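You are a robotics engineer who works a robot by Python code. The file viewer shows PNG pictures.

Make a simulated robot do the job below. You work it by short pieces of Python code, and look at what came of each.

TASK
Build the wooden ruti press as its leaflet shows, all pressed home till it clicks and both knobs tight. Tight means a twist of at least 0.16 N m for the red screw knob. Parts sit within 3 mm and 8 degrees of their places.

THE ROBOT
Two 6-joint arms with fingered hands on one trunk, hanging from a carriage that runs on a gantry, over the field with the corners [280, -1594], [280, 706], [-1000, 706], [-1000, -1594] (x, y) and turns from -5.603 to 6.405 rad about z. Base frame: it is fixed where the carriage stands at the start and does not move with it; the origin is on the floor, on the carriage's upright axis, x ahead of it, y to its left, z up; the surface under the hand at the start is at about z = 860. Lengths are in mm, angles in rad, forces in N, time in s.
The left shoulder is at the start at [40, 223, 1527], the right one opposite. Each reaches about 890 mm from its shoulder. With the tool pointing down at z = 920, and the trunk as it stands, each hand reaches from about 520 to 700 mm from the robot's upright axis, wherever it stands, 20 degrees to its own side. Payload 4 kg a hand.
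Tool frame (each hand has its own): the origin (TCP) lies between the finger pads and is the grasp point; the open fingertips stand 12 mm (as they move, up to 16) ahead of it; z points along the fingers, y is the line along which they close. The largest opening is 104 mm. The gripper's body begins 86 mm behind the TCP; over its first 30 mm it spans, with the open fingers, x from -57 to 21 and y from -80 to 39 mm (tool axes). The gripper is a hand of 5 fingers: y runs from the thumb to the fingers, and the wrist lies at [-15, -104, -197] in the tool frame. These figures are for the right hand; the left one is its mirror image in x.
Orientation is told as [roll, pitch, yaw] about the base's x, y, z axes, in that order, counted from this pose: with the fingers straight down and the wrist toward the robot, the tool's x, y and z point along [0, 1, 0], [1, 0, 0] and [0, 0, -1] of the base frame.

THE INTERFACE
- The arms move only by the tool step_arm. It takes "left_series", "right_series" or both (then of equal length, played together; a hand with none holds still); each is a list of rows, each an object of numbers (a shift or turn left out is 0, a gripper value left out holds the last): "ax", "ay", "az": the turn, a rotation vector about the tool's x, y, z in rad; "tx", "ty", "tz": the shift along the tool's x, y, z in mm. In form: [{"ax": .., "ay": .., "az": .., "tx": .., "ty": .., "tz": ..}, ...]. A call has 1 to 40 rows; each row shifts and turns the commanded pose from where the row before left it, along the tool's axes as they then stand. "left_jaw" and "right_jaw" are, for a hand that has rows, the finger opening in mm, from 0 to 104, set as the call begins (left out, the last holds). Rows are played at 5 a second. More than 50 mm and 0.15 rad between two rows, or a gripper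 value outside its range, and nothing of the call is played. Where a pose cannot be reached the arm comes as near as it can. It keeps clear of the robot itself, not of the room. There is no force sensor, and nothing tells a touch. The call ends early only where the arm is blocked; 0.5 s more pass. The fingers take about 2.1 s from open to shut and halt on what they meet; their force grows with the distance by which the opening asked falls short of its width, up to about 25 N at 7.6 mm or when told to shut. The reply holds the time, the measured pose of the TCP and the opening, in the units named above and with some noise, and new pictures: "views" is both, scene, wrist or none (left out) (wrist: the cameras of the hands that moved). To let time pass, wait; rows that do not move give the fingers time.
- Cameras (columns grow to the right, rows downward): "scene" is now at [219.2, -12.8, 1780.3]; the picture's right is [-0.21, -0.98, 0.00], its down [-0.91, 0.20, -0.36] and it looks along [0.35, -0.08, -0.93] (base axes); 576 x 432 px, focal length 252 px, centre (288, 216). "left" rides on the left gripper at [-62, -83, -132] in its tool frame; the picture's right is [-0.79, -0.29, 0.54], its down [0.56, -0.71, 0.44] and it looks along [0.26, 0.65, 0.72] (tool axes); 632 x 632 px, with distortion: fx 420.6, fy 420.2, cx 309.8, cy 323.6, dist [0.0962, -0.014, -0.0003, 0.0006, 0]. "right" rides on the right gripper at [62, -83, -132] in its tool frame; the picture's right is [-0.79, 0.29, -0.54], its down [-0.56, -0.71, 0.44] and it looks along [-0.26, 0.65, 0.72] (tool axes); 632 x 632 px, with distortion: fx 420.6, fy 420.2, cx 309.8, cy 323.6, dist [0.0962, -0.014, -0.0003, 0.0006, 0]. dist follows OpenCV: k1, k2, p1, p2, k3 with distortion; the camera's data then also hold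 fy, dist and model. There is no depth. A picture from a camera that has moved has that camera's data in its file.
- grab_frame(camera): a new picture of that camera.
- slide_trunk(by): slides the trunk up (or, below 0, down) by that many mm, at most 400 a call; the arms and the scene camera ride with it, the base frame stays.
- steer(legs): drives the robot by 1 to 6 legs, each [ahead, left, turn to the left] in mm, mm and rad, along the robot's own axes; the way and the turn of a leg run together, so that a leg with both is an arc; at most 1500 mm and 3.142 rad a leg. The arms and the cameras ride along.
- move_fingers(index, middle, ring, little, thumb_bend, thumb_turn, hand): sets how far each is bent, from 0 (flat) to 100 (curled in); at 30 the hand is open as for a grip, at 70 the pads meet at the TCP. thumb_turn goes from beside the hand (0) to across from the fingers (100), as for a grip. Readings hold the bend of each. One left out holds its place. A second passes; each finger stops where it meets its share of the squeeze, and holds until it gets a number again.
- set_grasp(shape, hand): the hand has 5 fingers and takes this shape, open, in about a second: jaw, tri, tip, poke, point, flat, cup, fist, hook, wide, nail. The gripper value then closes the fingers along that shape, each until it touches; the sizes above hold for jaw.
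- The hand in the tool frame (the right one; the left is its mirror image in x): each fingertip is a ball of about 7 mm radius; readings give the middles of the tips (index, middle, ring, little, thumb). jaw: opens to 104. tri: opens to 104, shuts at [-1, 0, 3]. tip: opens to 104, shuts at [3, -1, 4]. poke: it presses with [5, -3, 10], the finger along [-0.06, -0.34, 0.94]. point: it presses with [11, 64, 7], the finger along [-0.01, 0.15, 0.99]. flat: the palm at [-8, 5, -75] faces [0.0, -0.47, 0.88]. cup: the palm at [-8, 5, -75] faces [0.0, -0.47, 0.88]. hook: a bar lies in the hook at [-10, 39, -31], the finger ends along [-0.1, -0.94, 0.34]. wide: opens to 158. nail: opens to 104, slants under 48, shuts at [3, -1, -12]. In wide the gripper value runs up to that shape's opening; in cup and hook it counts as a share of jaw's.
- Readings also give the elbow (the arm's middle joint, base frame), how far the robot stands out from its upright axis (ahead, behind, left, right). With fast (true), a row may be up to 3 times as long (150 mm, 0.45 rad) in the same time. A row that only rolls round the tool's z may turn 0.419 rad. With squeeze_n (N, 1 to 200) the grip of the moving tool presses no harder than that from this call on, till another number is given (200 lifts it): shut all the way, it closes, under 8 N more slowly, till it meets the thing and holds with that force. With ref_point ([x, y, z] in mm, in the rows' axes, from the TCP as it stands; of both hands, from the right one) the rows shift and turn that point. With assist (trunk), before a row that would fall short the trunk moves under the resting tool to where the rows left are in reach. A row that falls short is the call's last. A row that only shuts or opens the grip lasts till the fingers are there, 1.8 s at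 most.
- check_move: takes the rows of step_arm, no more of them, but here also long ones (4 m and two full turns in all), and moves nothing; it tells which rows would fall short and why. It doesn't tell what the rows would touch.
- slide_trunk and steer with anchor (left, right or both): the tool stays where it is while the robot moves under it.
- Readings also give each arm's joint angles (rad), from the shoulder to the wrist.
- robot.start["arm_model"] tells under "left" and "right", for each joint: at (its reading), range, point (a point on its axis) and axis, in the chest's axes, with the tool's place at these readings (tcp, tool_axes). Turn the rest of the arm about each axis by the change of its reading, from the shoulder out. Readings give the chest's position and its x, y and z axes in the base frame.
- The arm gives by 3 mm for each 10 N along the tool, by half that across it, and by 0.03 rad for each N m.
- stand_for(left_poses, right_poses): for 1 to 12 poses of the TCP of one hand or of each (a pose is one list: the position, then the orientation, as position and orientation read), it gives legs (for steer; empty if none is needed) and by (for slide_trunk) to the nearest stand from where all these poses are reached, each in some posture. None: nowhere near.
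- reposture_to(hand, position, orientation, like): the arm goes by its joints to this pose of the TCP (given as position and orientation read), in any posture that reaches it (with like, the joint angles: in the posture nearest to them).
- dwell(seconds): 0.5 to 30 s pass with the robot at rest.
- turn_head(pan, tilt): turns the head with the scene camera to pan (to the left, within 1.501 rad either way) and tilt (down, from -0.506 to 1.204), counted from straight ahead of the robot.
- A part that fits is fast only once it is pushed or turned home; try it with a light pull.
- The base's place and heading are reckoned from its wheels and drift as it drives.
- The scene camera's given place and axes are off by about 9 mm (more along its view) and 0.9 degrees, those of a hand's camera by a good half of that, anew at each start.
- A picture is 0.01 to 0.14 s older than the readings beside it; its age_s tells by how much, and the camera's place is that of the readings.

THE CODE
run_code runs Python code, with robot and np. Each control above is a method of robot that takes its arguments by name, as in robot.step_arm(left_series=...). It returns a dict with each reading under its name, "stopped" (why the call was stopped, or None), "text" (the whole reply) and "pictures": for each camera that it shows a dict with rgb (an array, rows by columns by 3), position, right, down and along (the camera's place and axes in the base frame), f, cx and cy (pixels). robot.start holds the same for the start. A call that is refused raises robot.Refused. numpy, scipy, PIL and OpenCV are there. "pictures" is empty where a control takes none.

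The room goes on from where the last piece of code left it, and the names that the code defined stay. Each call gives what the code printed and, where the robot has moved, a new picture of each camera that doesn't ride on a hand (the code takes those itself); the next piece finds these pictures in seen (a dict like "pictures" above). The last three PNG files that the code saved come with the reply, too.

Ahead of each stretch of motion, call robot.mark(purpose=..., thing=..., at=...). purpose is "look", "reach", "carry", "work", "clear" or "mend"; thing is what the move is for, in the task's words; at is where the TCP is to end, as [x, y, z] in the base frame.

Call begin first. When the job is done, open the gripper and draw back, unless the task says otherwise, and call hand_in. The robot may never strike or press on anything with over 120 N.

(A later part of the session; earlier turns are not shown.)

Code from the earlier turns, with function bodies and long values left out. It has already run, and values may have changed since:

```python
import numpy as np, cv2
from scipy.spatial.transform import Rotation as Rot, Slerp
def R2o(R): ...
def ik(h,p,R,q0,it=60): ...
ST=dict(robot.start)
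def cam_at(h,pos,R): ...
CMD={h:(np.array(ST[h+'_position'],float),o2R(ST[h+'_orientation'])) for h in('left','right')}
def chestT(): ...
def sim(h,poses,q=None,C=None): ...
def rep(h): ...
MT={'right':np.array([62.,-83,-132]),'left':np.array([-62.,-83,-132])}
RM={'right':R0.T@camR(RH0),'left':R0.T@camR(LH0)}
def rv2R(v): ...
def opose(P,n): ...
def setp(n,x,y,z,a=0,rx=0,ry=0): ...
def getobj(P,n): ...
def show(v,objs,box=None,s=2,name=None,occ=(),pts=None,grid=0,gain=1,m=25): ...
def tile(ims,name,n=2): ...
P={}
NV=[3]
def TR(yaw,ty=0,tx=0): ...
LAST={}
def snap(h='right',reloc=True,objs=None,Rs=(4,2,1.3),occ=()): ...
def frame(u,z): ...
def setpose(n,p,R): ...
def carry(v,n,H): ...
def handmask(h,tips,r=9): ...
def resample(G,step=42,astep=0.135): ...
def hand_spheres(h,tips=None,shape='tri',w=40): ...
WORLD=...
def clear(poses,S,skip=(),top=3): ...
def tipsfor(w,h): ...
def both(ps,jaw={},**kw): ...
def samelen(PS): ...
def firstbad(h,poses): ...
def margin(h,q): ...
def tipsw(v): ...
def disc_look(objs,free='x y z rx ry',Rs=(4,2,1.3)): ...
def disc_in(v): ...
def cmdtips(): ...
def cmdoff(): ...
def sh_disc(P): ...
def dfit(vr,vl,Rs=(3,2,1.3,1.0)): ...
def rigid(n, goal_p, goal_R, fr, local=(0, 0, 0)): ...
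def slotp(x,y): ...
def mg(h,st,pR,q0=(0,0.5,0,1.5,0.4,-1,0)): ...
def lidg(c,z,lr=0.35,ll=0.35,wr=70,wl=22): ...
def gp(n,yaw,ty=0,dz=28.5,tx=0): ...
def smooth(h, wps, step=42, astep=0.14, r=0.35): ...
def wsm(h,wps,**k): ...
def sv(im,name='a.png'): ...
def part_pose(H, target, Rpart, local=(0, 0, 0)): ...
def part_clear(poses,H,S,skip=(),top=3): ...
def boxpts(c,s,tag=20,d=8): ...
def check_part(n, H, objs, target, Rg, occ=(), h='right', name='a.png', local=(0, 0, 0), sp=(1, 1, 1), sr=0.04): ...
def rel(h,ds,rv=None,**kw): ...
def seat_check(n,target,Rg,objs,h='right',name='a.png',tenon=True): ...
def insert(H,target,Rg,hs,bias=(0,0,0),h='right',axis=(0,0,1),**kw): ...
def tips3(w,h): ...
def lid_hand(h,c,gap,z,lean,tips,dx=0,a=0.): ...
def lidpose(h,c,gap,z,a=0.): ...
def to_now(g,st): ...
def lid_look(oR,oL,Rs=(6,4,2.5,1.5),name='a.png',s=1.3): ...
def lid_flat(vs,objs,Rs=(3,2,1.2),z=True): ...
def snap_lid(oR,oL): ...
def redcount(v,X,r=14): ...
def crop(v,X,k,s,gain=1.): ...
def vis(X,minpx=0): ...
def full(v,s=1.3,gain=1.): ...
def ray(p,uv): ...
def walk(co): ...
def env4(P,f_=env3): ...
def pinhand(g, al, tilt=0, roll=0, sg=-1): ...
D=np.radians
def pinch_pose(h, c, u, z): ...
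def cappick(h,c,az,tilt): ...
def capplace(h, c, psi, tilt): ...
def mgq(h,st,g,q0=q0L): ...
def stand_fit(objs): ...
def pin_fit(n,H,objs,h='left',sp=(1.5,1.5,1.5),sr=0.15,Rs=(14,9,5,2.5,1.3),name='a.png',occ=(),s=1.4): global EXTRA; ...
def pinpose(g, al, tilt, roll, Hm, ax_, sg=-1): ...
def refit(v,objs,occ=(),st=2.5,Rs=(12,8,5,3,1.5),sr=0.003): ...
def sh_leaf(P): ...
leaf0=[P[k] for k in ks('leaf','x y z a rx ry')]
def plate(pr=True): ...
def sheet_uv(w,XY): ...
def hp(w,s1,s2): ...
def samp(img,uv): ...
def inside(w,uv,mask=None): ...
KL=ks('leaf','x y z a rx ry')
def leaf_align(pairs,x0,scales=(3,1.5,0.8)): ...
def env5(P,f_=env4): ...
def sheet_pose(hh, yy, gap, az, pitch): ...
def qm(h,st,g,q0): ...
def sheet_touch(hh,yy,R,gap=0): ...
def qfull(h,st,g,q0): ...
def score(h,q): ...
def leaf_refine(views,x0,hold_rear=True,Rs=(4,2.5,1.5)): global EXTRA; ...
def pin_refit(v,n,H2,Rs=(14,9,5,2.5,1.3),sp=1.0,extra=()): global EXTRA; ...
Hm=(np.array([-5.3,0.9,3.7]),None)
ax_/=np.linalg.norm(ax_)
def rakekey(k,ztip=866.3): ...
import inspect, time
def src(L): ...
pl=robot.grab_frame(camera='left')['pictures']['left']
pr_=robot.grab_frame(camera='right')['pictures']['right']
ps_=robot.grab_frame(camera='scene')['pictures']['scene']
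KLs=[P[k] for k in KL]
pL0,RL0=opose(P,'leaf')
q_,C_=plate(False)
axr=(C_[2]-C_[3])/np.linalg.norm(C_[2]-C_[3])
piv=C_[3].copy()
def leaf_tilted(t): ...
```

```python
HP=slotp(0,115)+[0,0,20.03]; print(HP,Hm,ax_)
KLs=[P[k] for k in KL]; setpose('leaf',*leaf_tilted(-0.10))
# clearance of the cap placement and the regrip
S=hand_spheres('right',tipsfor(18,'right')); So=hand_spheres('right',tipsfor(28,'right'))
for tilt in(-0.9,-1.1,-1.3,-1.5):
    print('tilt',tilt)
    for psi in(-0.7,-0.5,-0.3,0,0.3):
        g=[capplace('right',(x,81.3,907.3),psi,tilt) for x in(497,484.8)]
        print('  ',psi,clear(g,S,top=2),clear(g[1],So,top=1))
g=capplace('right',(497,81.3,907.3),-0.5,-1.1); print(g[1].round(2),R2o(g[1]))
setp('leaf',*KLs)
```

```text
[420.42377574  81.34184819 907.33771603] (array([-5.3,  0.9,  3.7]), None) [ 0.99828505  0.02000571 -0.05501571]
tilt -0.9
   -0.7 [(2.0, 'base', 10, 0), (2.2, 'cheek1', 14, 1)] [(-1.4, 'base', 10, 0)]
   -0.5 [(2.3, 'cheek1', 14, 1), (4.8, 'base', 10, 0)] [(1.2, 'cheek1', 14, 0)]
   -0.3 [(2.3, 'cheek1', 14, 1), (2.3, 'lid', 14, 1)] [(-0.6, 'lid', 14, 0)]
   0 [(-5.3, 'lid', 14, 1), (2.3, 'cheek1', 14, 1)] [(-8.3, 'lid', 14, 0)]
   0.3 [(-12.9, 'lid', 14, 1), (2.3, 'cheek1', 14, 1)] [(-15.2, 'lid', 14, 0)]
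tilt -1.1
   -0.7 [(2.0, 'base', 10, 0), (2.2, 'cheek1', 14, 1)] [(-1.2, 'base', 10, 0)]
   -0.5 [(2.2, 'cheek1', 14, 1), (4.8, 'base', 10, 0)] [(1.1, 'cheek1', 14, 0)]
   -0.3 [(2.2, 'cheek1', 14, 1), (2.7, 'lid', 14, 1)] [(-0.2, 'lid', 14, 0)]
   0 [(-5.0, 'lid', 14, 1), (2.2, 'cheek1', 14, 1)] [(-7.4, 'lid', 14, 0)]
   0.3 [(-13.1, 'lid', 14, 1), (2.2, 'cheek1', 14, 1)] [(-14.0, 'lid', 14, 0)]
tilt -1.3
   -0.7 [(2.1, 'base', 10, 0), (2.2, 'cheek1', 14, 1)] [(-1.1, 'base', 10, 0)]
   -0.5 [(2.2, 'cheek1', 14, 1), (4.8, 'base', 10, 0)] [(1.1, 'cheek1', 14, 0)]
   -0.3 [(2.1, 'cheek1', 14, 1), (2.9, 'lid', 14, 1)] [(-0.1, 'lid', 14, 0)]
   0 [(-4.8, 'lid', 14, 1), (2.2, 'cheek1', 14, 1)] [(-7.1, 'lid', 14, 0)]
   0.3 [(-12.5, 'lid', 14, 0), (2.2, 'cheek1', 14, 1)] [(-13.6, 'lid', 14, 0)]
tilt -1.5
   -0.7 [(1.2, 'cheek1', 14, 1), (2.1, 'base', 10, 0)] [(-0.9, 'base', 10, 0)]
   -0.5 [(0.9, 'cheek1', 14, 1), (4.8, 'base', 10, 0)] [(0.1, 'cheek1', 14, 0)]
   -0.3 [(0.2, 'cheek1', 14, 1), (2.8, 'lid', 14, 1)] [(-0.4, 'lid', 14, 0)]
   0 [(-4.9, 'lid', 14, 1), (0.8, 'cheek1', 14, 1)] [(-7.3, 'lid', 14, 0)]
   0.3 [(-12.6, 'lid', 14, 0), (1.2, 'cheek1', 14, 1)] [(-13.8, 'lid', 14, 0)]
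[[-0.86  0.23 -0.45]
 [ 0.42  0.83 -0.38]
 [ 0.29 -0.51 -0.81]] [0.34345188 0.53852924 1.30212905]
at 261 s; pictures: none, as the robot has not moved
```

```python
qLs=np.array([0.3,0.3,0,1.4,-0.8,-1.2,1.2]); qRs=np.array([0.3,0.3,0,1.4,0.9,-1.0,-1.2])
def bq(h,st,g,seeds=None):
    best=(-1,None)
    for s in seeds or [np.array([0.3,0.4,0,1.4,a,-1.1,b]) for a,b in((0.4,0),(0.9,-1.3),(-0.6,1.3))]:
        q=qfull(h,st,g,s)
        if q is not None and q[5]<0:
            sc=score(h,q)
            if sc>best[0]: best=(sc,q)
            if sc>0: break
    return best
GL=[pinpose((x,81.3,907.3),np.pi/2,0,0.3,Hm,ax_) for x in(235,350)]
GRd={t:capplace('right',(492,81.3,907.3),-0.45,t) for t in(-0.9,-1.1,-1.3)}
GRa={k:cappick('right',(552,-68,871),*k) for k in((2.3,0),(2.1,-0.2),(1.9,-0.4))}
t0=time.time(); out=[]
for hd in(0.3,0.6,0.9,1.2,1.5):
    for x in(-60,20,100):
        for y in(-500,-400,-300,-200):
            for z in(1380,):
                st=(x,y,hd,z); l=min(bq('left',st,g)[0] for g in GL)
                if l<0.05: continue
                d={k:round(bq('right',st,g)[0],2) for k,g in GRd.items()}
                if max(d.values())<0: continue
                a={k:round(bq('right',st,g)[0],2) for k,g in GRa.items()}
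                print(st,round(l,2),[float(v) for v in d.values()],[float(v) for v in a.values()])
print(time.time()-t0)
```

```text
9.018295288085938
at 261 s; pictures: none, as the robot has not moved
```

```python
t0=time.time()
for hd in(0,0.3,0.6,0.9,1.2,1.5,1.8):
    for x in(-60,100,250):
        row=[]
        for y in(-600,-500,-400,-300,-200,-100,0,100,200):
            st=(x,y,hd,1380); l=min(bq('left',st,g)[0] for g in GL); d=max(bq('right',st,g)[0] for g in GRd.values())
            row.append('%s%s'%('L' if l>0.05 else '.','R' if d>0.05 else '.'))
        print(hd,x,' '.join(row))
print(time.time()-t0)
```

```text
0 -60 L. .. L. L. .. .. .. .. .R
0 100 .. .. .. L. .. .. .. .. ..
0 250 .. .. .. .. .. .. .. .. ..
0.3 -60 L. L. L. .. .. .. .R .R .R
0.3 100 L. L. L. L. .. .. .. .. ..
0.3 250 .. .. .. .. .. .. .. .. ..
0.6 -60 .. L. .. .. .. .R .R .R .R
0.6 100 L. L. .. .. .. .. .. .R .R
0.6 250 L. L. L. .. .. .. .. .. .R
0.9 -60 .. .. .. .. .R .R .R .R .R
0.9 100 .. .. .. .R .R .R .R .R ..
0.9 250 L. L. .. .. .. .. .. .R ..
1.2 -60 .. .. .. .R .R .R .R .. ..
1.2 100 .. .. .R .R .R .R .R .. ..
1.2 250 L. .. .. .. .. .R .R .. ..
1.5 -60 .. .. .R .R .R .. .. .. ..
1.5 100 .. .R .R .R .R .. .. .. ..
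1.5 250 .. .R .R .R .R .R .. .. ..
1.8 -60 .. .R .R .R .. .. .. .. ..
1.8 100 .. .R .R .. .. .. .. .. ..
1.8 250 .R .R .R .R .R .. .. .. ..
52.81370830535889
at 261 s; pictures: none, as the robot has not moved
```

```python
stn=(*ST['robot x, y, heading'],1380)
for st in [stn,(-70,-390,-0.03,1380),(-100,-350,0.0,1380),(-120,-420,-0.05,1380),(-59,-380,0.048,1380),(-120,-311,0.048,1380)]:
    for roll in(0.3,0.15):
        o=[]
        for x in(225,280,345):
            sc,q=bq('left',st,pinpose((x,81.3,907.3),np.pi/2,0,roll,Hm,ax_)); o.append((round(float(sc),2),None if q is None else q.round(2).tolist()))
        print(st,roll,[k[0] for k in o],o[0][1],o[2][1])
Sl=hand_spheres('left',ST['left_fingertips'])
for roll in(0.45,0.3,0.15,0):
    print(roll,clear([pinpose((x,81.3,907.3),np.pi/2,0,roll,Hm,ax_) for x in np.arange(230,349,6)],Sl,top=4))
```

```text
(-58.7, -310.8, 0.048, 1380) 0.3 [0.18, 0.16, 0.18] [-0.3, 0.28, 0.0, 2.16, -0.08, -1.82, 1.64] [0.08, 0.16, 0.0, 1.8, -0.19, -1.82, 1.51]
(-58.7, -310.8, 0.048, 1380) 0.15 [0.24, 0.23, 0.25] [-0.28, 0.12, 0.0, 2.11, -0.38, -1.77, 1.52] [0.08, 0.07, 0.0, 1.76, -0.44, -1.75, 1.46]
(-70, -390, -0.03, 1380) 0.3 [0.37, 0.33, 0.27] [-0.58, 0.93, 0.0, 2.14, 0.43, -1.52, 2.14] [-0.01, 0.53, 0.0, 1.77, 0.19, -1.74, 1.69]
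(-70, -390, -0.03, 1380) 0.15 [0.32, 0.27, 0.27] [-0.47, 0.66, 0.0, 2.11, 0.1, -1.69, 1.94] [0.0, 0.42, 0.0, 1.75, -0.08, -1.74, 1.63]
(-100, -350, 0.0, 1380) 0.3 [0.23, 0.2, 0.23] [-0.27, 0.51, 0.0, 2.07, 0.14, -1.78, 1.79] [0.15, 0.32, 0.0, 1.67, -0.03, -1.78, 1.57]
(-100, -350, 0.0, 1380) 0.15 [0.22, 0.23, 0.27] [-0.24, 0.34, 0.0, 2.03, -0.17, -1.79, 1.66] [0.15, 0.23, 0.0, 1.64, -0.28, -1.74, 1.53]
(-120, -420, -0.05, 1380) 0.3 [0.48, 0.35, 0.33] [-0.41, 0.91, 0.0, 1.98, 0.48, -1.53, 2.02] [0.14, 0.55, 0.0, 1.55, 0.2, -1.67, 1.61]
(-120, -420, -0.05, 1380) 0.15 [0.35, 0.31, 0.34] [-0.34, 0.71, 0.0, 1.97, 0.18, -1.66, 1.9] [0.15, 0.46, 0.0, 1.55, -0.04, -1.67, 1.6]
(-59, -380, 0.048, 1380) 0.3 [0.32, 0.25, 0.24] [-0.39, 0.65, 0.0, 2.12, 0.25, -1.69, 1.86] [0.08, 0.38, 0.0, 1.74, 0.03, -1.77, 1.55]
(-59, -380, 0.048, 1380) 0.15 [0.27, 0.25, 0.28] [-0.34, 0.46, 0.0, 2.09, -0.07, -1.73, 1.71] [0.08, 0.28, 0.0, 1.72, -0.22, -1.73, 1.51]
(-120, -311, 0.048, 1380) 0.3 [0.16, 0.18, 0.24] [-0.1, 0.21, 0.0, 1.99, -0.14, -1.84, 1.55] [0.26, 0.13, 0.0, 1.57, -0.23, -1.77, 1.49]
(-120, -311, 0.048, 1380) 0.15 [0.23, 0.25, 0.23] [-0.09, 0.09, 0.0, 1.94, -0.41, -1.78, 1.48] [0.25, 0.05, 0.0, 1.54, -0.45, -1.71, 1.47]
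0.45 [(4.4, 'knob1', 11, 8), (7.7, 'cheek2', 10, 19), (8.1, 'base', 11, 18), (8.9, 'lid', 14, 18)]
0.3 [(5.6, 'knob1', 11, 8), (5.7, 'lid', 14, 18), (7.7, 'cheek2', 0, 19), (9.2, 'base', 11, 18)]
0.15 [(2.1, 'lid', 14, 18), (6.8, 'knob1', 11, 8), (7.4, 'cheek2', 0, 19), (10.3, 'base', 11, 18)]
0 [(-2.0, 'lid', 14, 18), (7.3, 'cheek2', 0, 19), (8.0, 'knob1', 11, 8), (11.5, 'base', 11, 18)]
at 261 s; pictures: none, as the robot has not moved
```

```python
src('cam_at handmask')
def seen_in(h,g,X,mask=None):
    c=cam_at(h,g[0],g[1]) if False else None
    Rm=g[1]@RM[h]; pc=g[0]+g[1]@MT[h]; d=(np.array(X,float)-pc)@Rm
    u=np.c_[309.8+420*d[:,0]/d[:,2]*(1+0.09*(d[:,0]**2+d[:,1]**2)/d[:,2]**2),323.6+420*d[:,1]/d[:,2]*(1+0.09*(d[:,0]**2+d[:,1]**2)/d[:,2]**2)]
    return u,pc,d[:,2]
qR=np.array(ST['right_joint angles']); Sr=hand_spheres('right',ST['right_fingertips'])
X=[(250,81.3,907.3),(300,81.3,907.3),(360,81.3,907.3)]
for p in [(440,-90,931),(470,-100,931),(470,-160,899),(400,-100,931)]:
    for yaw in(0.9,1.1,1.3,1.5):
        for ty,tx in((0,-0.6),(0,-0.3),(0.3,-0.5),(-0.3,-0.5),(-0.6,-0.5)):
            g=(np.array(p,float),TR(yaw,ty,tx)); q=qfull('right',stn,g,qR); sc=score('right',q)
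            if sc>0.02:
                u,pc,z=seen_in('right',g,X); print(p,yaw,ty,tx,round(sc,2),u.round().astype(int).tolist(),pc.round(),clear(g,Sr,top=1))
```

```text
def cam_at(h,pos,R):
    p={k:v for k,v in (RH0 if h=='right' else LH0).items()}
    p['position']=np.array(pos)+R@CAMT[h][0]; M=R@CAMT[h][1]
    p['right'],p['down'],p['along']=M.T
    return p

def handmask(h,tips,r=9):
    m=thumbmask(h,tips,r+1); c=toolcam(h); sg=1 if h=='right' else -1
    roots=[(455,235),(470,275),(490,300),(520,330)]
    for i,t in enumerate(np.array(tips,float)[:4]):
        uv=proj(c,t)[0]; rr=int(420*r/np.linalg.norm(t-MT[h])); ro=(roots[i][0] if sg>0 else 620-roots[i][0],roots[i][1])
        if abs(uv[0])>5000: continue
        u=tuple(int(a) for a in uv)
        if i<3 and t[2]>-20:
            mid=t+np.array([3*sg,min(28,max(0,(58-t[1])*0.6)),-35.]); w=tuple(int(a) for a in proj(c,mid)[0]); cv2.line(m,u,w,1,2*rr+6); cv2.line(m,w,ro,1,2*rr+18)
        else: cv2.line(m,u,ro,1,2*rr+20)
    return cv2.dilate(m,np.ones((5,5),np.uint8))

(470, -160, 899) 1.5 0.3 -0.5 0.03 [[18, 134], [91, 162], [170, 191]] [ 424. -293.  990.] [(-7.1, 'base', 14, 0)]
at 261 s; pictures: none, as the robot has not moved
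```

```python
t0=time.time(); out=[]
Hmask=handmask('right',ST['right_fingertips'])
for p in [(470,-160,905),(440,-90,931),(420,-200,940),(400,-250,960),(350,-200,940),(450,-250,980)]:
    for yaw in(0.3,0.6,0.9,1.2,1.5):
        for ty in(-0.4,0,0.4,0.8):
          for tx in(-0.9,-0.6,-0.3,0):
            g=(np.array(p,float),TR(yaw,ty,tx)); u,pc,z=seen_in('right',g,X)
            if (z<0).any() or u[1:].min()<15 or u[1:].max()>617: continue
            if Hmask[u[1:,1].astype(int),u[1:,0].astype(int)].any(): continue
            el=np.degrees(np.arctan2(pc[2]-907,81-pc[1]))
            q=qfull('right',stn,g,qR); sc=score('right',q)
            if sc>0.02: print(p,yaw,ty,tx,round(sc,2),u.round().astype(int).tolist(),pc.round(),round(el),clear(g,Sr,top=1))
print(time.time()-t0)
for p in [(470,-160,899),(440,-90,931),(440,-40,931)]:
    ok=[]
    for yaw in(0,0.3,0.6,0.9):
        for ty in(-0.4,0,0.4,0.8):
          for tx in(-0.6,-0.3,0):
            g=(np.array(p,float),TR(yaw,ty,tx)); sc=score('right',qfull('right',stn,g,qR))
            if sc>0.05: ok.append((yaw,ty,tx,round(float(sc),2)))
    print(p,ok)
```

```text
(470, -160, 905) 1.5 -0.4 -0.9 0.02 [[81, 74], [125, 141], [171, 210]] [ 395. -310.  897.] -2 [(-5.2, 'base', 14, 0)]
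(470, -160, 905) 1.5 0 -0.9 0.09 [[-23, 153], [50, 201], [124, 249]] [ 397. -310.  922.] 2 [(-6.4, 'base', 14, 0)]
(420, -200, 940) 1.5 0.8 -0.9 0.05 [[39, 411], [103, 396], [171, 379]] [ 378. -352.  996.] 12 [(20.7, 'lever', 6, 0)]
(420, -200, 940) 1.5 0.8 -0.6 0.05 [[109, 326], [161, 318], [221, 307]] [ 411. -343. 1028.] 16 [(18.1, 'post2', 6, 0)]
(420, -200, 940) 1.5 0.8 -0.3 0.07 [[165, 251], [212, 246], [270, 239]] [ 441. -320. 1055.] 20 [(40.2, 'base', 11, 0)]
(400, -250, 960) 1.5 -0.4 -0.9 0.05 [[100, 209], [132, 254], [167, 303]] [ 325. -400.  952.] 5 [(41.1, 'pinS', 7, 0)]
(400, -250, 960) 1.5 0 -0.9 0.06 [[62, 272], [111, 301], [164, 333]] [ 327. -400.  977.] 8 [(55.3, 'lever', 14, 0)]
(400, -250, 960) 1.5 0.4 -0.9 0.08 [[56, 344], [113, 352], [173, 361]] [ 339. -401. 1000.] 11 [(49.1, 'post2', 6, 0)]
(400, -250, 960) 1.5 0.8 -0.9 0.09 [[82, 410], [135, 397], [193, 382]] [ 358. -402. 1016.] 13 [(36.5, 'post2', 6, 0)]
(400, -250, 960) 1.5 0.8 -0.6 0.08 [[147, 325], [192, 317], [244, 308]] [ 391. -393. 1048.] 17 [(18.1, 'post2', 6, 0)]
(400, -250, 960) 1.5 0.8 -0.3 0.06 [[202, 248], [245, 244], [296, 237]] [ 421. -370. 1075.] 20 [(47.6, 'lever', 3, 0)]
(400, -250, 960) 1.5 0.8 0 0.04 [[256, 170], [300, 166], [356, 161]] [ 445. -336. 1096.] 24 [(49.2, 'lever', 3, 0)]
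(450, -250, 980) 1.2 0.8 -0.6 0.06 [[-25, 399], [41, 381], [109, 362]] [ 399. -384. 1068.] 19 [(40.8, 'post2', 6, 0)]
(450, -250, 980) 1.2 0.8 -0.3 0.08 [[60, 308], [111, 296], [168, 283]] [ 435. -371. 1095.] 23 [(63.8, 'lever', 14, 0)]
(450, -250, 980) 1.2 0.8 0 0.09 [[123, 227], [168, 219], [221, 208]] [ 468. -346. 1116.] 26 [(64.6, 'lever', 11, 0)]
(450, -250, 980) 1.5 -0.4 -0.9 0.07 [[44, 170], [81, 219], [120, 272]] [ 375. -400.  972.] 8 [(46.4, 'post2', 6, 0)]
(450, -250, 980) 1.5 0 -0.9 0.1 [[-6, 257], [49, 288], [109, 322]] [ 377. -400.  997.] 11 [(31.6, 'post2', 6, 0)]
(450, -250, 980) 1.5 0.4 -0.9 0.13 [[-11, 356], [52, 364], [119, 372]] [ 389. -401. 1020.] 13 [(14.7, 'post2', 6, 0)]
(450, -250, 980) 1.5 0.4 -0.6 0.08 [[67, 271], [119, 282], [177, 294]] [ 407. -390. 1061.] 18 [(56.3, 'post2', 6, 0)]
(450, -250, 980) 1.5 0.8 -0.9 0.16 [[28, 444], [87, 429], [149, 412]] [ 408. -402. 1036.] 15 [(-2.4, 'post2', 6, 0)]
(450, -250, 980) 1.5 0.8 -0.6 0.16 [[106, 349], [152, 341], [205, 332]] [ 441. -393. 1068.] 19 [(26.6, 'post2', 6, 0)]
(450, -250, 980) 1.5 0.8 -0.3 0.16 [[166, 269], [207, 264], [257, 259]] [ 471. -370. 1095.] 23 [(63.5, 'lever', 14, 0)]
2.326493501663208
(470, -160, 899) []
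(440, -90, 931) []
(440, -40, 931) []
at 261 s; pictures: none, as the robot has not moved
```

```python
pR,RR=CMD['right']; tipw=pR+RR@np.array(ST['right_fingertips'][1]); 
arc=[]
for t in (-0.012,-0.035,-0.06,-0.08,-0.10,-0.118,-0.132):
    M=rv2R(axr*t); arc.append((pR+(piv+M@(tipw-piv)-tipw),RR))
print(np.round([a[0]-pR for a in arc],1))
pL,RL=CMD['left']
up=[(pL+np.array(d,float),RL) for d in [(1.5,0,2),(2,0,10),(1,0,25),(-2,0,45),(-8,0,62),(-18,0,74),(-30,0,80)]]
print(clear(up,Sl,top=2))
robot.mark(purpose='mend',thing='leaflet stand (let it down again)',at=[float(v) for v in arc[-1][0]])
r=both({'right':arc,'left':up})
vS=snap('scene'); vR=snap('right',reloc=False); vL=snap('left',reloc=False)
sv(full(vR),'a.png'); sv(full(vL),'b.png')
```

```text
[[ -2.3  -0.1  -1. ]
 [ -6.7  -0.4  -2.9]
 [-11.3  -0.6  -5.1]
 [-15.   -0.8  -7. ]
 [-18.7  -1.   -8.9]
 [-22.   -1.2 -10.7]
 [-24.5  -1.3 -12.1]]
[(7.8, 'leaf', 0, 0), (10.4, 'lid', 4, 0)]
right pos [ 667.8 -253.3 1031.7] ori [ 0.004 -0.599  0.999] d [-1.2  1.6 -0. ] da [0.001 0.003 0.001] w 21.1 t 263.1 chest [-58.7, -307.4, 1380.2]
left pos [520.2  28.2 972.6] ori [0.136 0.04  0.155] d [-2.1  1.1 -0. ] da [ 0.002 -0.005  0.002] w 5.6 t 263.1 chest [-58.7, -307.4, 1380.2]
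R127 tool [ 667.62 -252.98 1031.03] true-cmd [-1.35  1.95 -0.72] [ 0.0021  0.0021 -0.0032] tips [[7.0, 17.7, 4.3], [-9.6, 17.4, 3.7], [0.2, -18.1, 3.0]]
L128 tool [521.54  29.36 973.7 ] true-cmd [-0.81  2.25  1.09] [-0.0004 -0.0057  0.0007] tips [[-5.7, 7.7, 3.8], [10.0, 9.5, 4.1], [-0.2, -12.1, 2.1]]
at 263 s; pictures: scene, a.png, b.png
```

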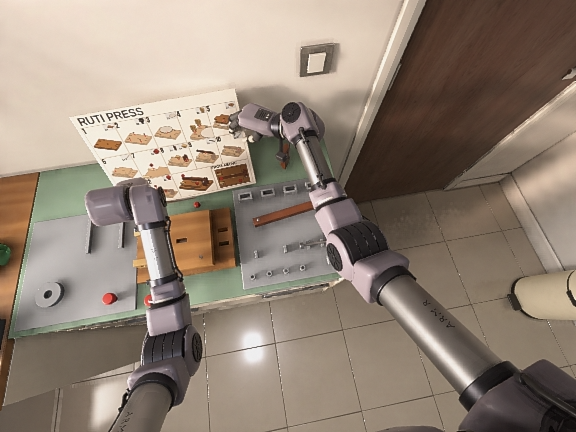

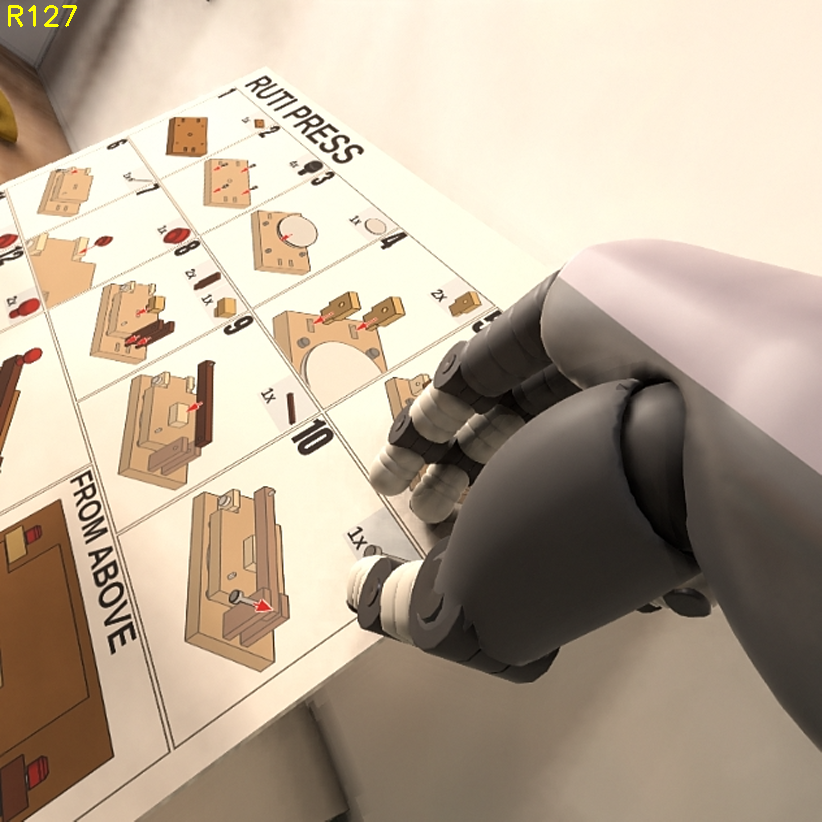

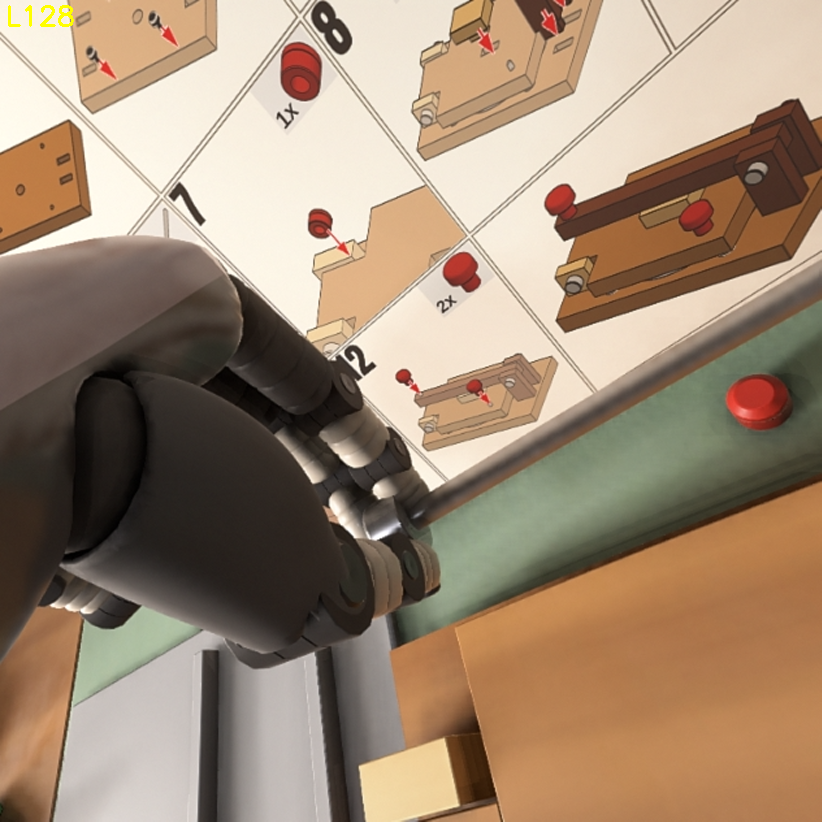

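```python
setpose('leaf',*leaf_tilted(-0.11))
refit(vL,['base','lid','cheek1','cap2'],st=2.0,Rs=(6,4,2.5,1.5))
x1=[P[k] for k in KL]
leaf4=leaf_refine([vS,vR,vL],x1,hold_rear=False,Rs=(10,6,4,2.5,1.5)); print(np.round(leaf4,3))
tile([show(vR,['leaf'],s=1.2),show(vL,['leaf','base','lid','cheek1','cap2'],s=1.2)],'a.png',2)
sv(show(vS,['leaf'],box=(50,70,290,230),s=4),'b.png')
def leafc(x):
    x0=[P[k] for k in KL]; setp('leaf',*x); c=[q['c'].copy() for q in getobj(P,'leaf')]; setp('leaf',*x0); return c
print(leaf0); print([ (a-b).round(1) for a,b in zip(leafc(leaf4),leafc(leaf0))])
```

```text
edges {'L128': (433, 0.41)} pts 
L128.t0=0.60(0.23)  L128.t1=-0.89(0.39)  L128.t2=-1.18(0.18)  L128.r0=-0.0028(0.0016)  L128.r1=-0.0034(0.0011)  L128.r2=0.0007(0.0005)
L128 tool [522.48  28.17 972.49] true-cmd [ 0.14  1.07 -0.12] [-0.0032 -0.0091  0.0015] tips [[-5.7, 7.7, 3.8], [10.0, 9.5, 4.1], [-0.2, -12.1, 2.1]]
edges {'L128': (14, 0.38), 'S126': (231, 0.26), 'R127': (87, 0.57)} pts 
leaf.x=586.15(0.24)  leaf.y=-61.64(0.21)  leaf.z=863.65(0.32)  leaf.a=0.0529(0.0013)  leaf.rx=0.0592(0.0011)  leaf.ry=-1.0603(0.0017)
underside corners FL FR RL RR [[577.9, 148.1, 860.4], [600.7, -271.0, 859.3], [769.8, 158.5, 862.3], [792.6, -260.6, 861.3]]
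[ 5.86146e+02 -6.16400e+01  8.63647e+02  5.30000e-02  5.90000e-02
 -1.06000e+00]
[588.5989655485145, -36.18045540320664, 883.9937502575228, -0.007846144778974325, -0.007598409595991407, -0.9369982954350585]
[array([-18.3, -21. , -10. ]), array([ -1.6, -19.3,  -8. ])]
at 263 s; pictures: a.png, b.png
```

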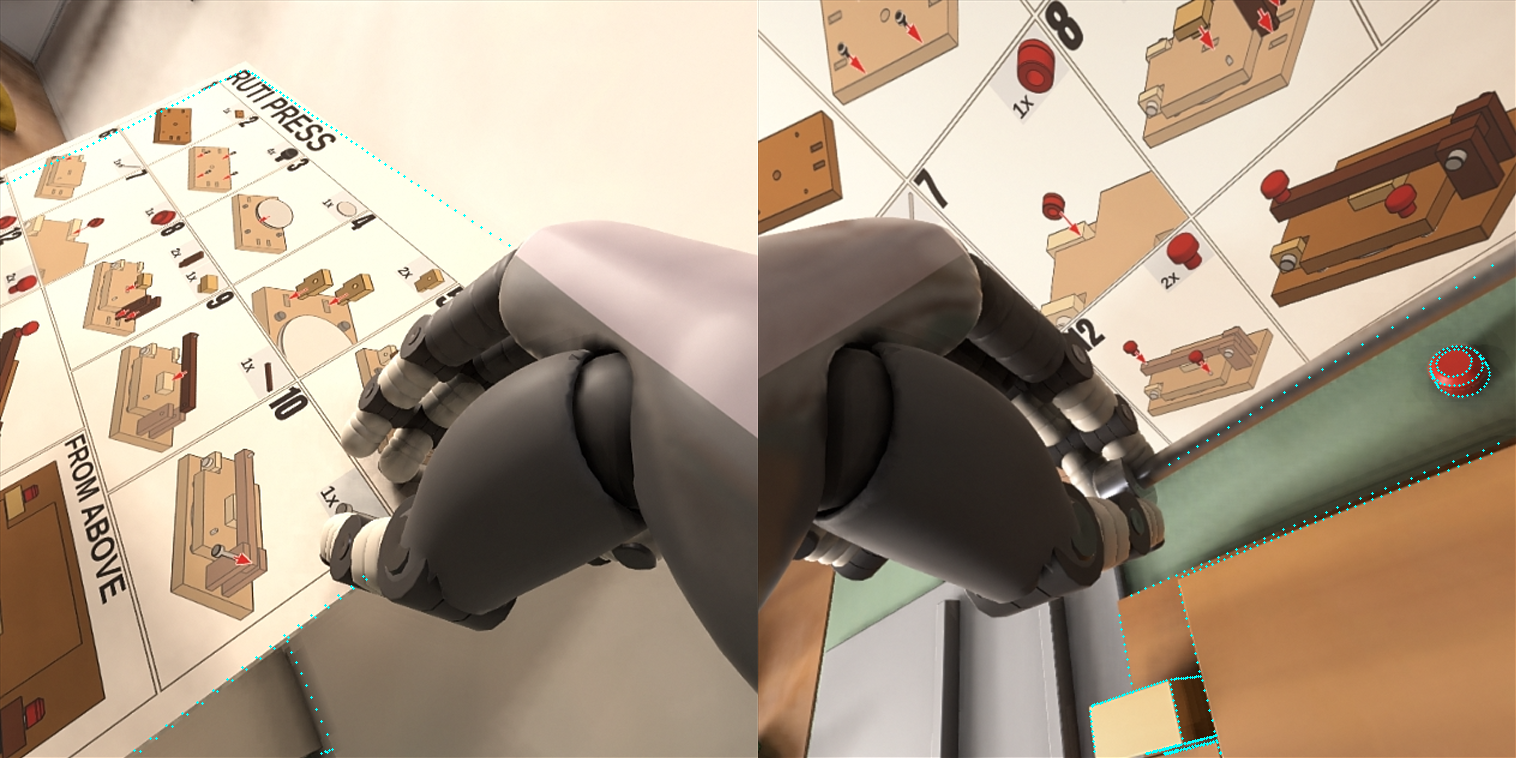

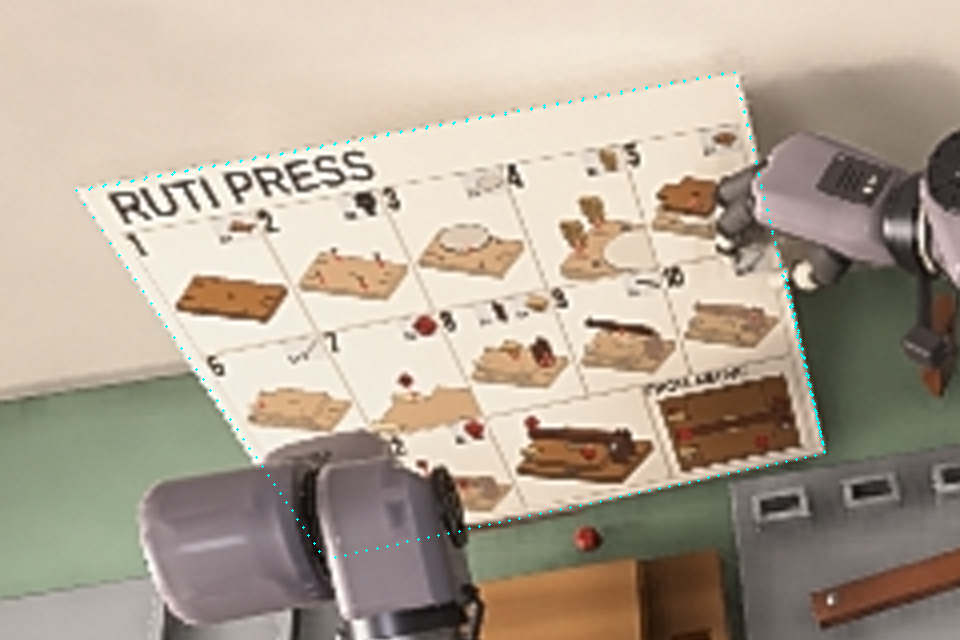

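```python
Hpin=(Hm[0].copy(),frame(np.cross(-ax_,[0,1,0]),-ax_) if False else None)
def pinH(p0,a):
    z=-np.array(a)/np.linalg.norm(a); x=np.cross([0,1,0],z); x/=np.linalg.norm(x); return np.array(p0,float),np.c_[x,np.cross(z,x),z]
print('tool-frame pin direction', ax_, 'check', pinpose((0,0,0),np.pi/2,0,0.3,Hm,ax_)[1]@ax_, pinpose((0,0,0),np.pi/2,0,0.3,Hm,ax_)[1].round(2))
Hpin=pinH(Hm[0],ax_)
SpL=np.array([(0,0,-z,4,20) for z in np.arange(0,118,3)]+[(0,0,6,10,21)],float)
wl=[pinpose((380,60,982),D(50),0,0.3,Hm,ax_),pinpose((236,81,965),D(88),0,0.3,Hm,ax_),pinpose((228,81.3,910),np.pi/2,0,0.3,Hm,ax_)]
PL=wsm('left',wl)
print(len(PL),sim('left',PL),firstbad('left',PL)); print(clear(PL,Sl,top=3),part_clear(PL,Hpin,SpL))
wr=[(np.array([620,-256,1052.]),TR(1.05,0.1,-0.58)),(np.array([450,-250,985.]),TR(1.48,0.75,-0.3))]
PR=smooth('right',wr)
print(len(PR),sim('right',PR),firstbad('right',PR)); print(clear(PR,Sr,top=4), clear(PR[2:],Sr,top=4))
```

```text
tool-frame pin direction [ 0.99828505  0.02000571 -0.05501571] check [-1.00000000e+00  5.29212626e-17 -2.56301826e-18] [[-1.   -0.02  0.06]
 [-0.04  0.95 -0.29]
 [-0.05 -0.3  -0.95]]
12 {'margin': np.float64(0.0), 'err': np.float64(1.9), 'jump': np.float64(0.17), 'q': array([-0.29,  0.26,  0.  ,  2.16, -0.1 , -1.85,  1.62])} (None, '')
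[(22.2, 'knob1', 10, 11), (40.8, 'env0', 10, 11), (43.4, 'cheek1', 11, 1)] [(15.1, 'knob1', 21, 11), (40.0, 'env0', 21, 11), (40.4, 'lid', 21, 0)]
8 {'margin': np.float64(0.12), 'err': np.float64(0.0), 'jump': np.float64(0.24), 'q': array([ 0.75, -0.2 ,  0.  ,  0.88,  0.99, -1.78, -0.74])} (None, '')
[(38.2, 'leaf', 11, 0), (68.2, 'lever', 14, 7), (83.7, 'post2', 6, 7), (94.1, 'sock1', 3, 7)] [(65.0, 'leaf', 3, 0), (68.2, 'lever', 14, 5), (83.7, 'post2', 6, 5), (94.1, 'sock1', 3, 5)]
at 263 s; pictures: scene
```

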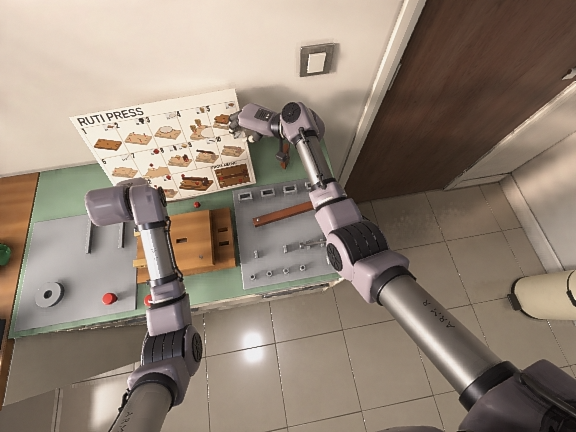

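```python
def pinH(p0,a):
    z=np.array(a)/np.linalg.norm(a); x=np.cross([0,1,0],z); x/=np.linalg.norm(x); return np.array(p0,float),np.c_[x,np.cross(z,x),z]
Hpin=pinH(Hm[0],ax_)
def qtrace(h,ps):
    c_,Rc_=chestT(); q=np.array(ST[h+'_joint angles']); o=[]
    for p,R in ps:
        q,e,a=ik(h,Rc_.T@(p-c_),Rc_.T@R,q); o.append(np.r_[p.round(),q[[0,1,3,4,5,6]].round(2),round(margin(h,q),2),round(e,1)])
    np.set_printoptions(suppress=True,linewidth=150); print(np.array(o))
wl=[pinpose((400,70,972),D(40),0,0.3,Hm,ax_),pinpose((250,95,950),D(78),0,0.3,Hm,ax_),pinpose((228,81.3,910),np.pi/2,0,0.3,Hm,ax_)]
PL=wsm('left',wl); qtrace('left',PL)
print(firstbad('left',PL)); 
dense=resample([CMD['left']]+PL,5,0.03)
print(clear(dense,Sl,top=3),part_clear(dense,Hpin,SpL))
```

```text
[[499.    35.   973.     0.39   0.03   1.6   -0.16  -1.45   0.16   0.25   0.  ]
 [476.    43.   974.     0.35   0.06   1.66  -0.14  -1.53   0.27   0.26   0.  ]
 [452.    51.   974.     0.32   0.1    1.72  -0.1   -1.62   0.39   0.29   0.  ]
 [429.    59.   975.     0.28   0.15   1.78  -0.05  -1.7    0.52   0.31   0.  ]
 [405.    66.   975.     0.24   0.21   1.84   0.02  -1.77   0.66   0.23   0.  ]
 [378.    72.   972.     0.16   0.24   1.92   0.03  -1.81   0.8    0.19   0.  ]
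 [349.    77.   968.     0.08   0.27   2.     0.02  -1.84   0.94   0.17   0.  ]
 [319.    82.   964.    -0.01   0.3    2.07   0.02  -1.86   1.09   0.14   0.  ]
 [290.    87.   960.    -0.1    0.34   2.14   0.03  -1.88   1.25   0.13   0.  ]
 [262.    91.   954.    -0.19   0.37   2.2    0.03  -1.89   1.42   0.12   0.  ]
 [242.    88.   938.    -0.25   0.34   2.2   -0.02  -1.88   1.53   0.13   0.  ]
 [228.    80.   914.    -0.29   0.26   2.16  -0.1   -1.85   1.62   0.16   0.  ]]
(None, '')
[(22.2, 'knob1', 10, 65), (33.0, 'cheek2', 10, 35), (38.4, 'cheek1', 11, 14)] [(3.1, 'cheek2', 20, 61), (14.5, 'knob1', 20, 65), (17.7, 'base', 20, 65)]
at 263 s; pictures: scene
```

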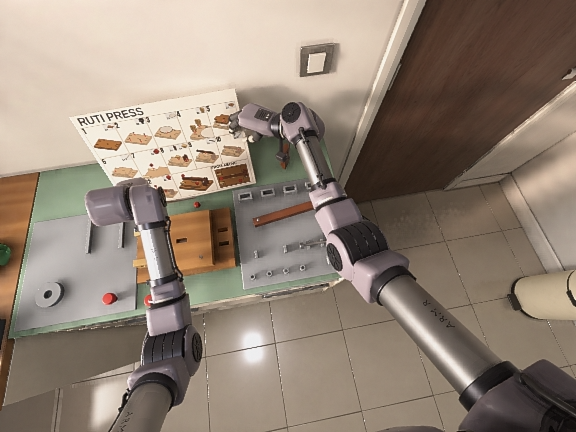

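```python
wl=[pinpose((400,70,972),D(40),0,0.3,Hm,ax_),pinpose((234,93,950),D(80),0,0.3,Hm,ax_),pinpose((226,81.3,910),np.pi/2,0,0.3,Hm,ax_)]
PL=wsm('left',wl); a_,b_=PL[-2],PL[-1]; PL=PL[:-1]+[(a_[0]*0.3+b_[0]*0.7,a_[1]@rv2R(Rot.from_matrix(a_[1].T@b_[1]).as_rotvec()*0.7)),b_]
dense=resample([CMD['left']]+PL,5,0.03); print(sim('left',PL),clear(dense,Sl,top=2),part_clear(dense,Hpin,SpL))
robot.mark(purpose='carry',thing='long pin',at=[float(v) for v in PL[-1][0]])
r=both(samelen({'left':PL,'right':PR}))
vR=snap('right',reloc=False); vL=snap('left',reloc=False)
sv(full(vR,1.5),'a.png'); sv(full(vL,1.5),'b.png')
```

```text
{'margin': np.float64(0.11), 'err': np.float64(0.0), 'jump': np.float64(0.17), 'q': array([-0.29,  0.26,  0.  ,  2.16, -0.1 , -1.85,  1.62])} [(23.8, 'knob1', 10, 66), (33.6, 'cheek2', 10, 35)] [(9.9, 'cheek2', 20, 62), (14.5, 'knob1', 20, 66), (17.7, 'base', 20, 66)]
left pos [225.2  79.9 915.6] ori [-0.042  0.298  1.593] d [-1.2 -0.4  1.9] da [-0.001 -0.002  0.001] w 5.1 t 266.2 chest [-58.5, -307.5, 1380.2]
right pos [ 450.5 -249.5  984.4] ori [ 0.774 -0.218  1.275] d [ 0.5  0.5 -0.6] da [0.    0.001 0.003] w 20.9 t 266.2 chest [-58.5, -307.5, 1380.2]
R129 tool [ 448.67 -247.43  985.57] true-cmd [-1.33  2.57  0.57] [ 0.0035  0.0028 -0.0014] tips [[7.0, 17.7, 4.3], [-9.6, 17.4, 3.7], [0.2, -18.1, 3.0]]
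L130 tool [224.52  82.37 916.31] true-cmd [-1.87  2.09  2.65] [ 0.0016 -0.0016 -0.0017] tips [[-5.7, 7.7, 3.8], [10.0, 9.5, 4.1], [-0.2, -12.1, 2.1]]
at 266 s; pictures: scene, a.png, b.png
```

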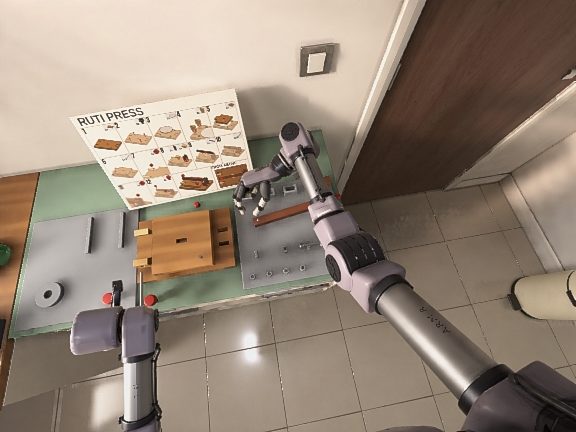

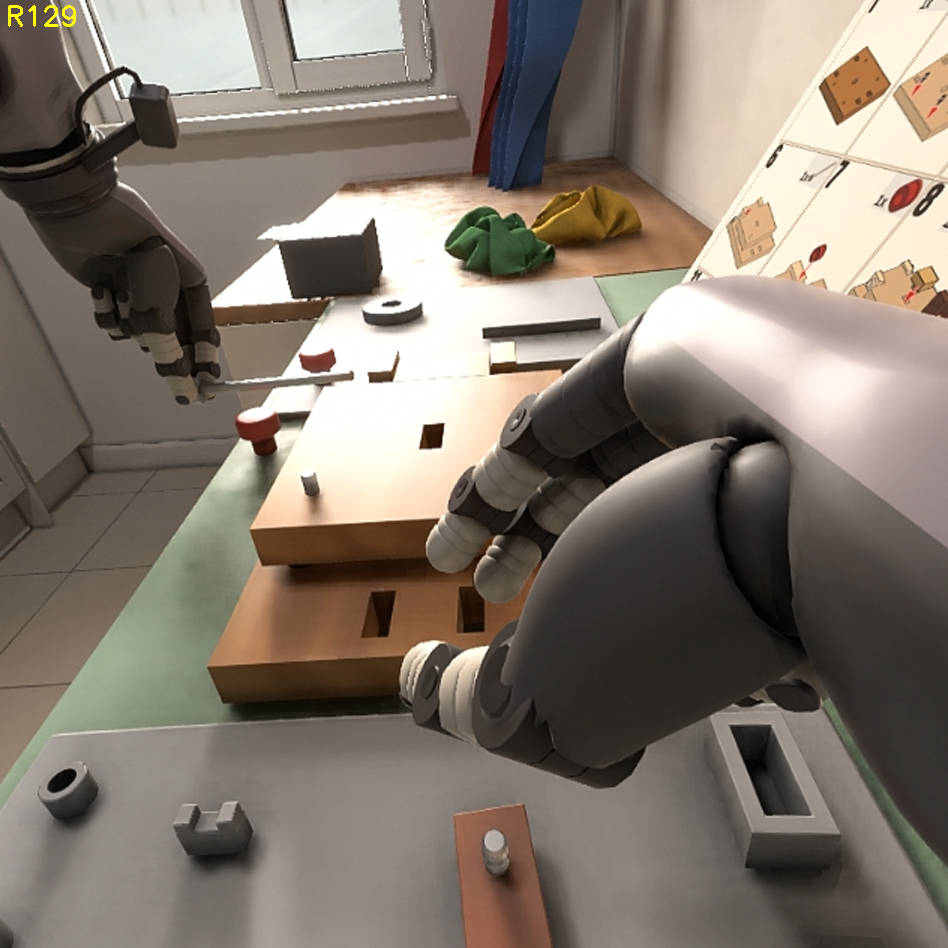

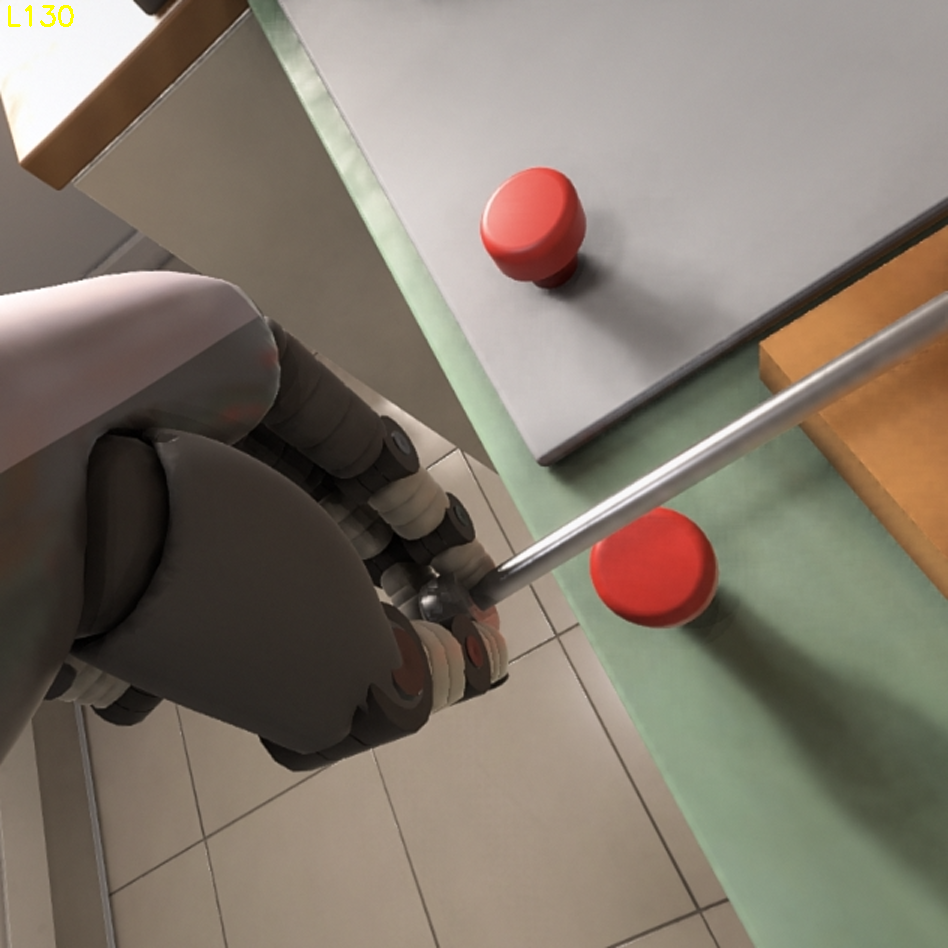

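```python
carry(vL,'pinL',Hpin); print(opose(P,'pinL')[0].round(1),opose(P,'pinL')[1][:,2].round(3))
oR=['base','lid','cheek1','cheek2','knob1','knob2','sock1','lever']; oL=['base','knob1','knob2']
refit(vR,oR,occ=['pinL'],st=1.5,Rs=(6,4,2.5,1.3)); refit(vL,oL,occ=['pinL'],st=1.5,Rs=(8,5,3,1.5))
vS=snap('scene')
sv(show(vR,oR+['pinL'],box=(90,200,400,400),s=4.5),'a.png'); sv(show(vL,oL+['pinL'],box=(260,90,632,450),s=3),'b.png'); sv(show(vS,['base','lid','cheek1','cheek2','knob1','knob2','pinL'],box=(100,200,220,320),s=8),'c.png')
```

```text
[230.   82.3 912.7] [-1.     0.003  0.007]
edges {'R129': (910, 0.31)} pts 
R129.t0=1.59(0.22)  R129.t1=-0.27(0.12)  R129.t2=-1.17(0.17)  R129.r0=-0.0005(0.0006)  R129.r1=-0.0008(0.0008)  R129.r2=0.0019(0.0003)
R129 tool [ 450.13 -247.79  984.32] true-cmd [ 0.13  2.21 -0.68] [0.003  0.0019 0.0005] tips [[7.0, 17.7, 4.3], [-9.6, 17.4, 3.7], [0.2, -18.1, 3.0]]
edges {'L130': (263, 0.15)} pts 
L130.t0=1.12(0.40)  L130.t1=-0.91(0.31)  L130.t2=-0.19(0.25)  L130.r0=-0.0031(0.0017)  L130.r1=-0.0015(0.0021)  L130.r2=-0.0011(0.0006)
L130 tool [225.9   81.06 915.92] true-cmd [-0.48  0.79  2.25] [-0.0015 -0.0032 -0.0028] tips [[-5.7, 7.7, 3.8], [10.0, 9.5, 4.1], [-0.2, -12.1, 2.1]]
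at 266 s; pictures: a.png, b.png, c.png
```

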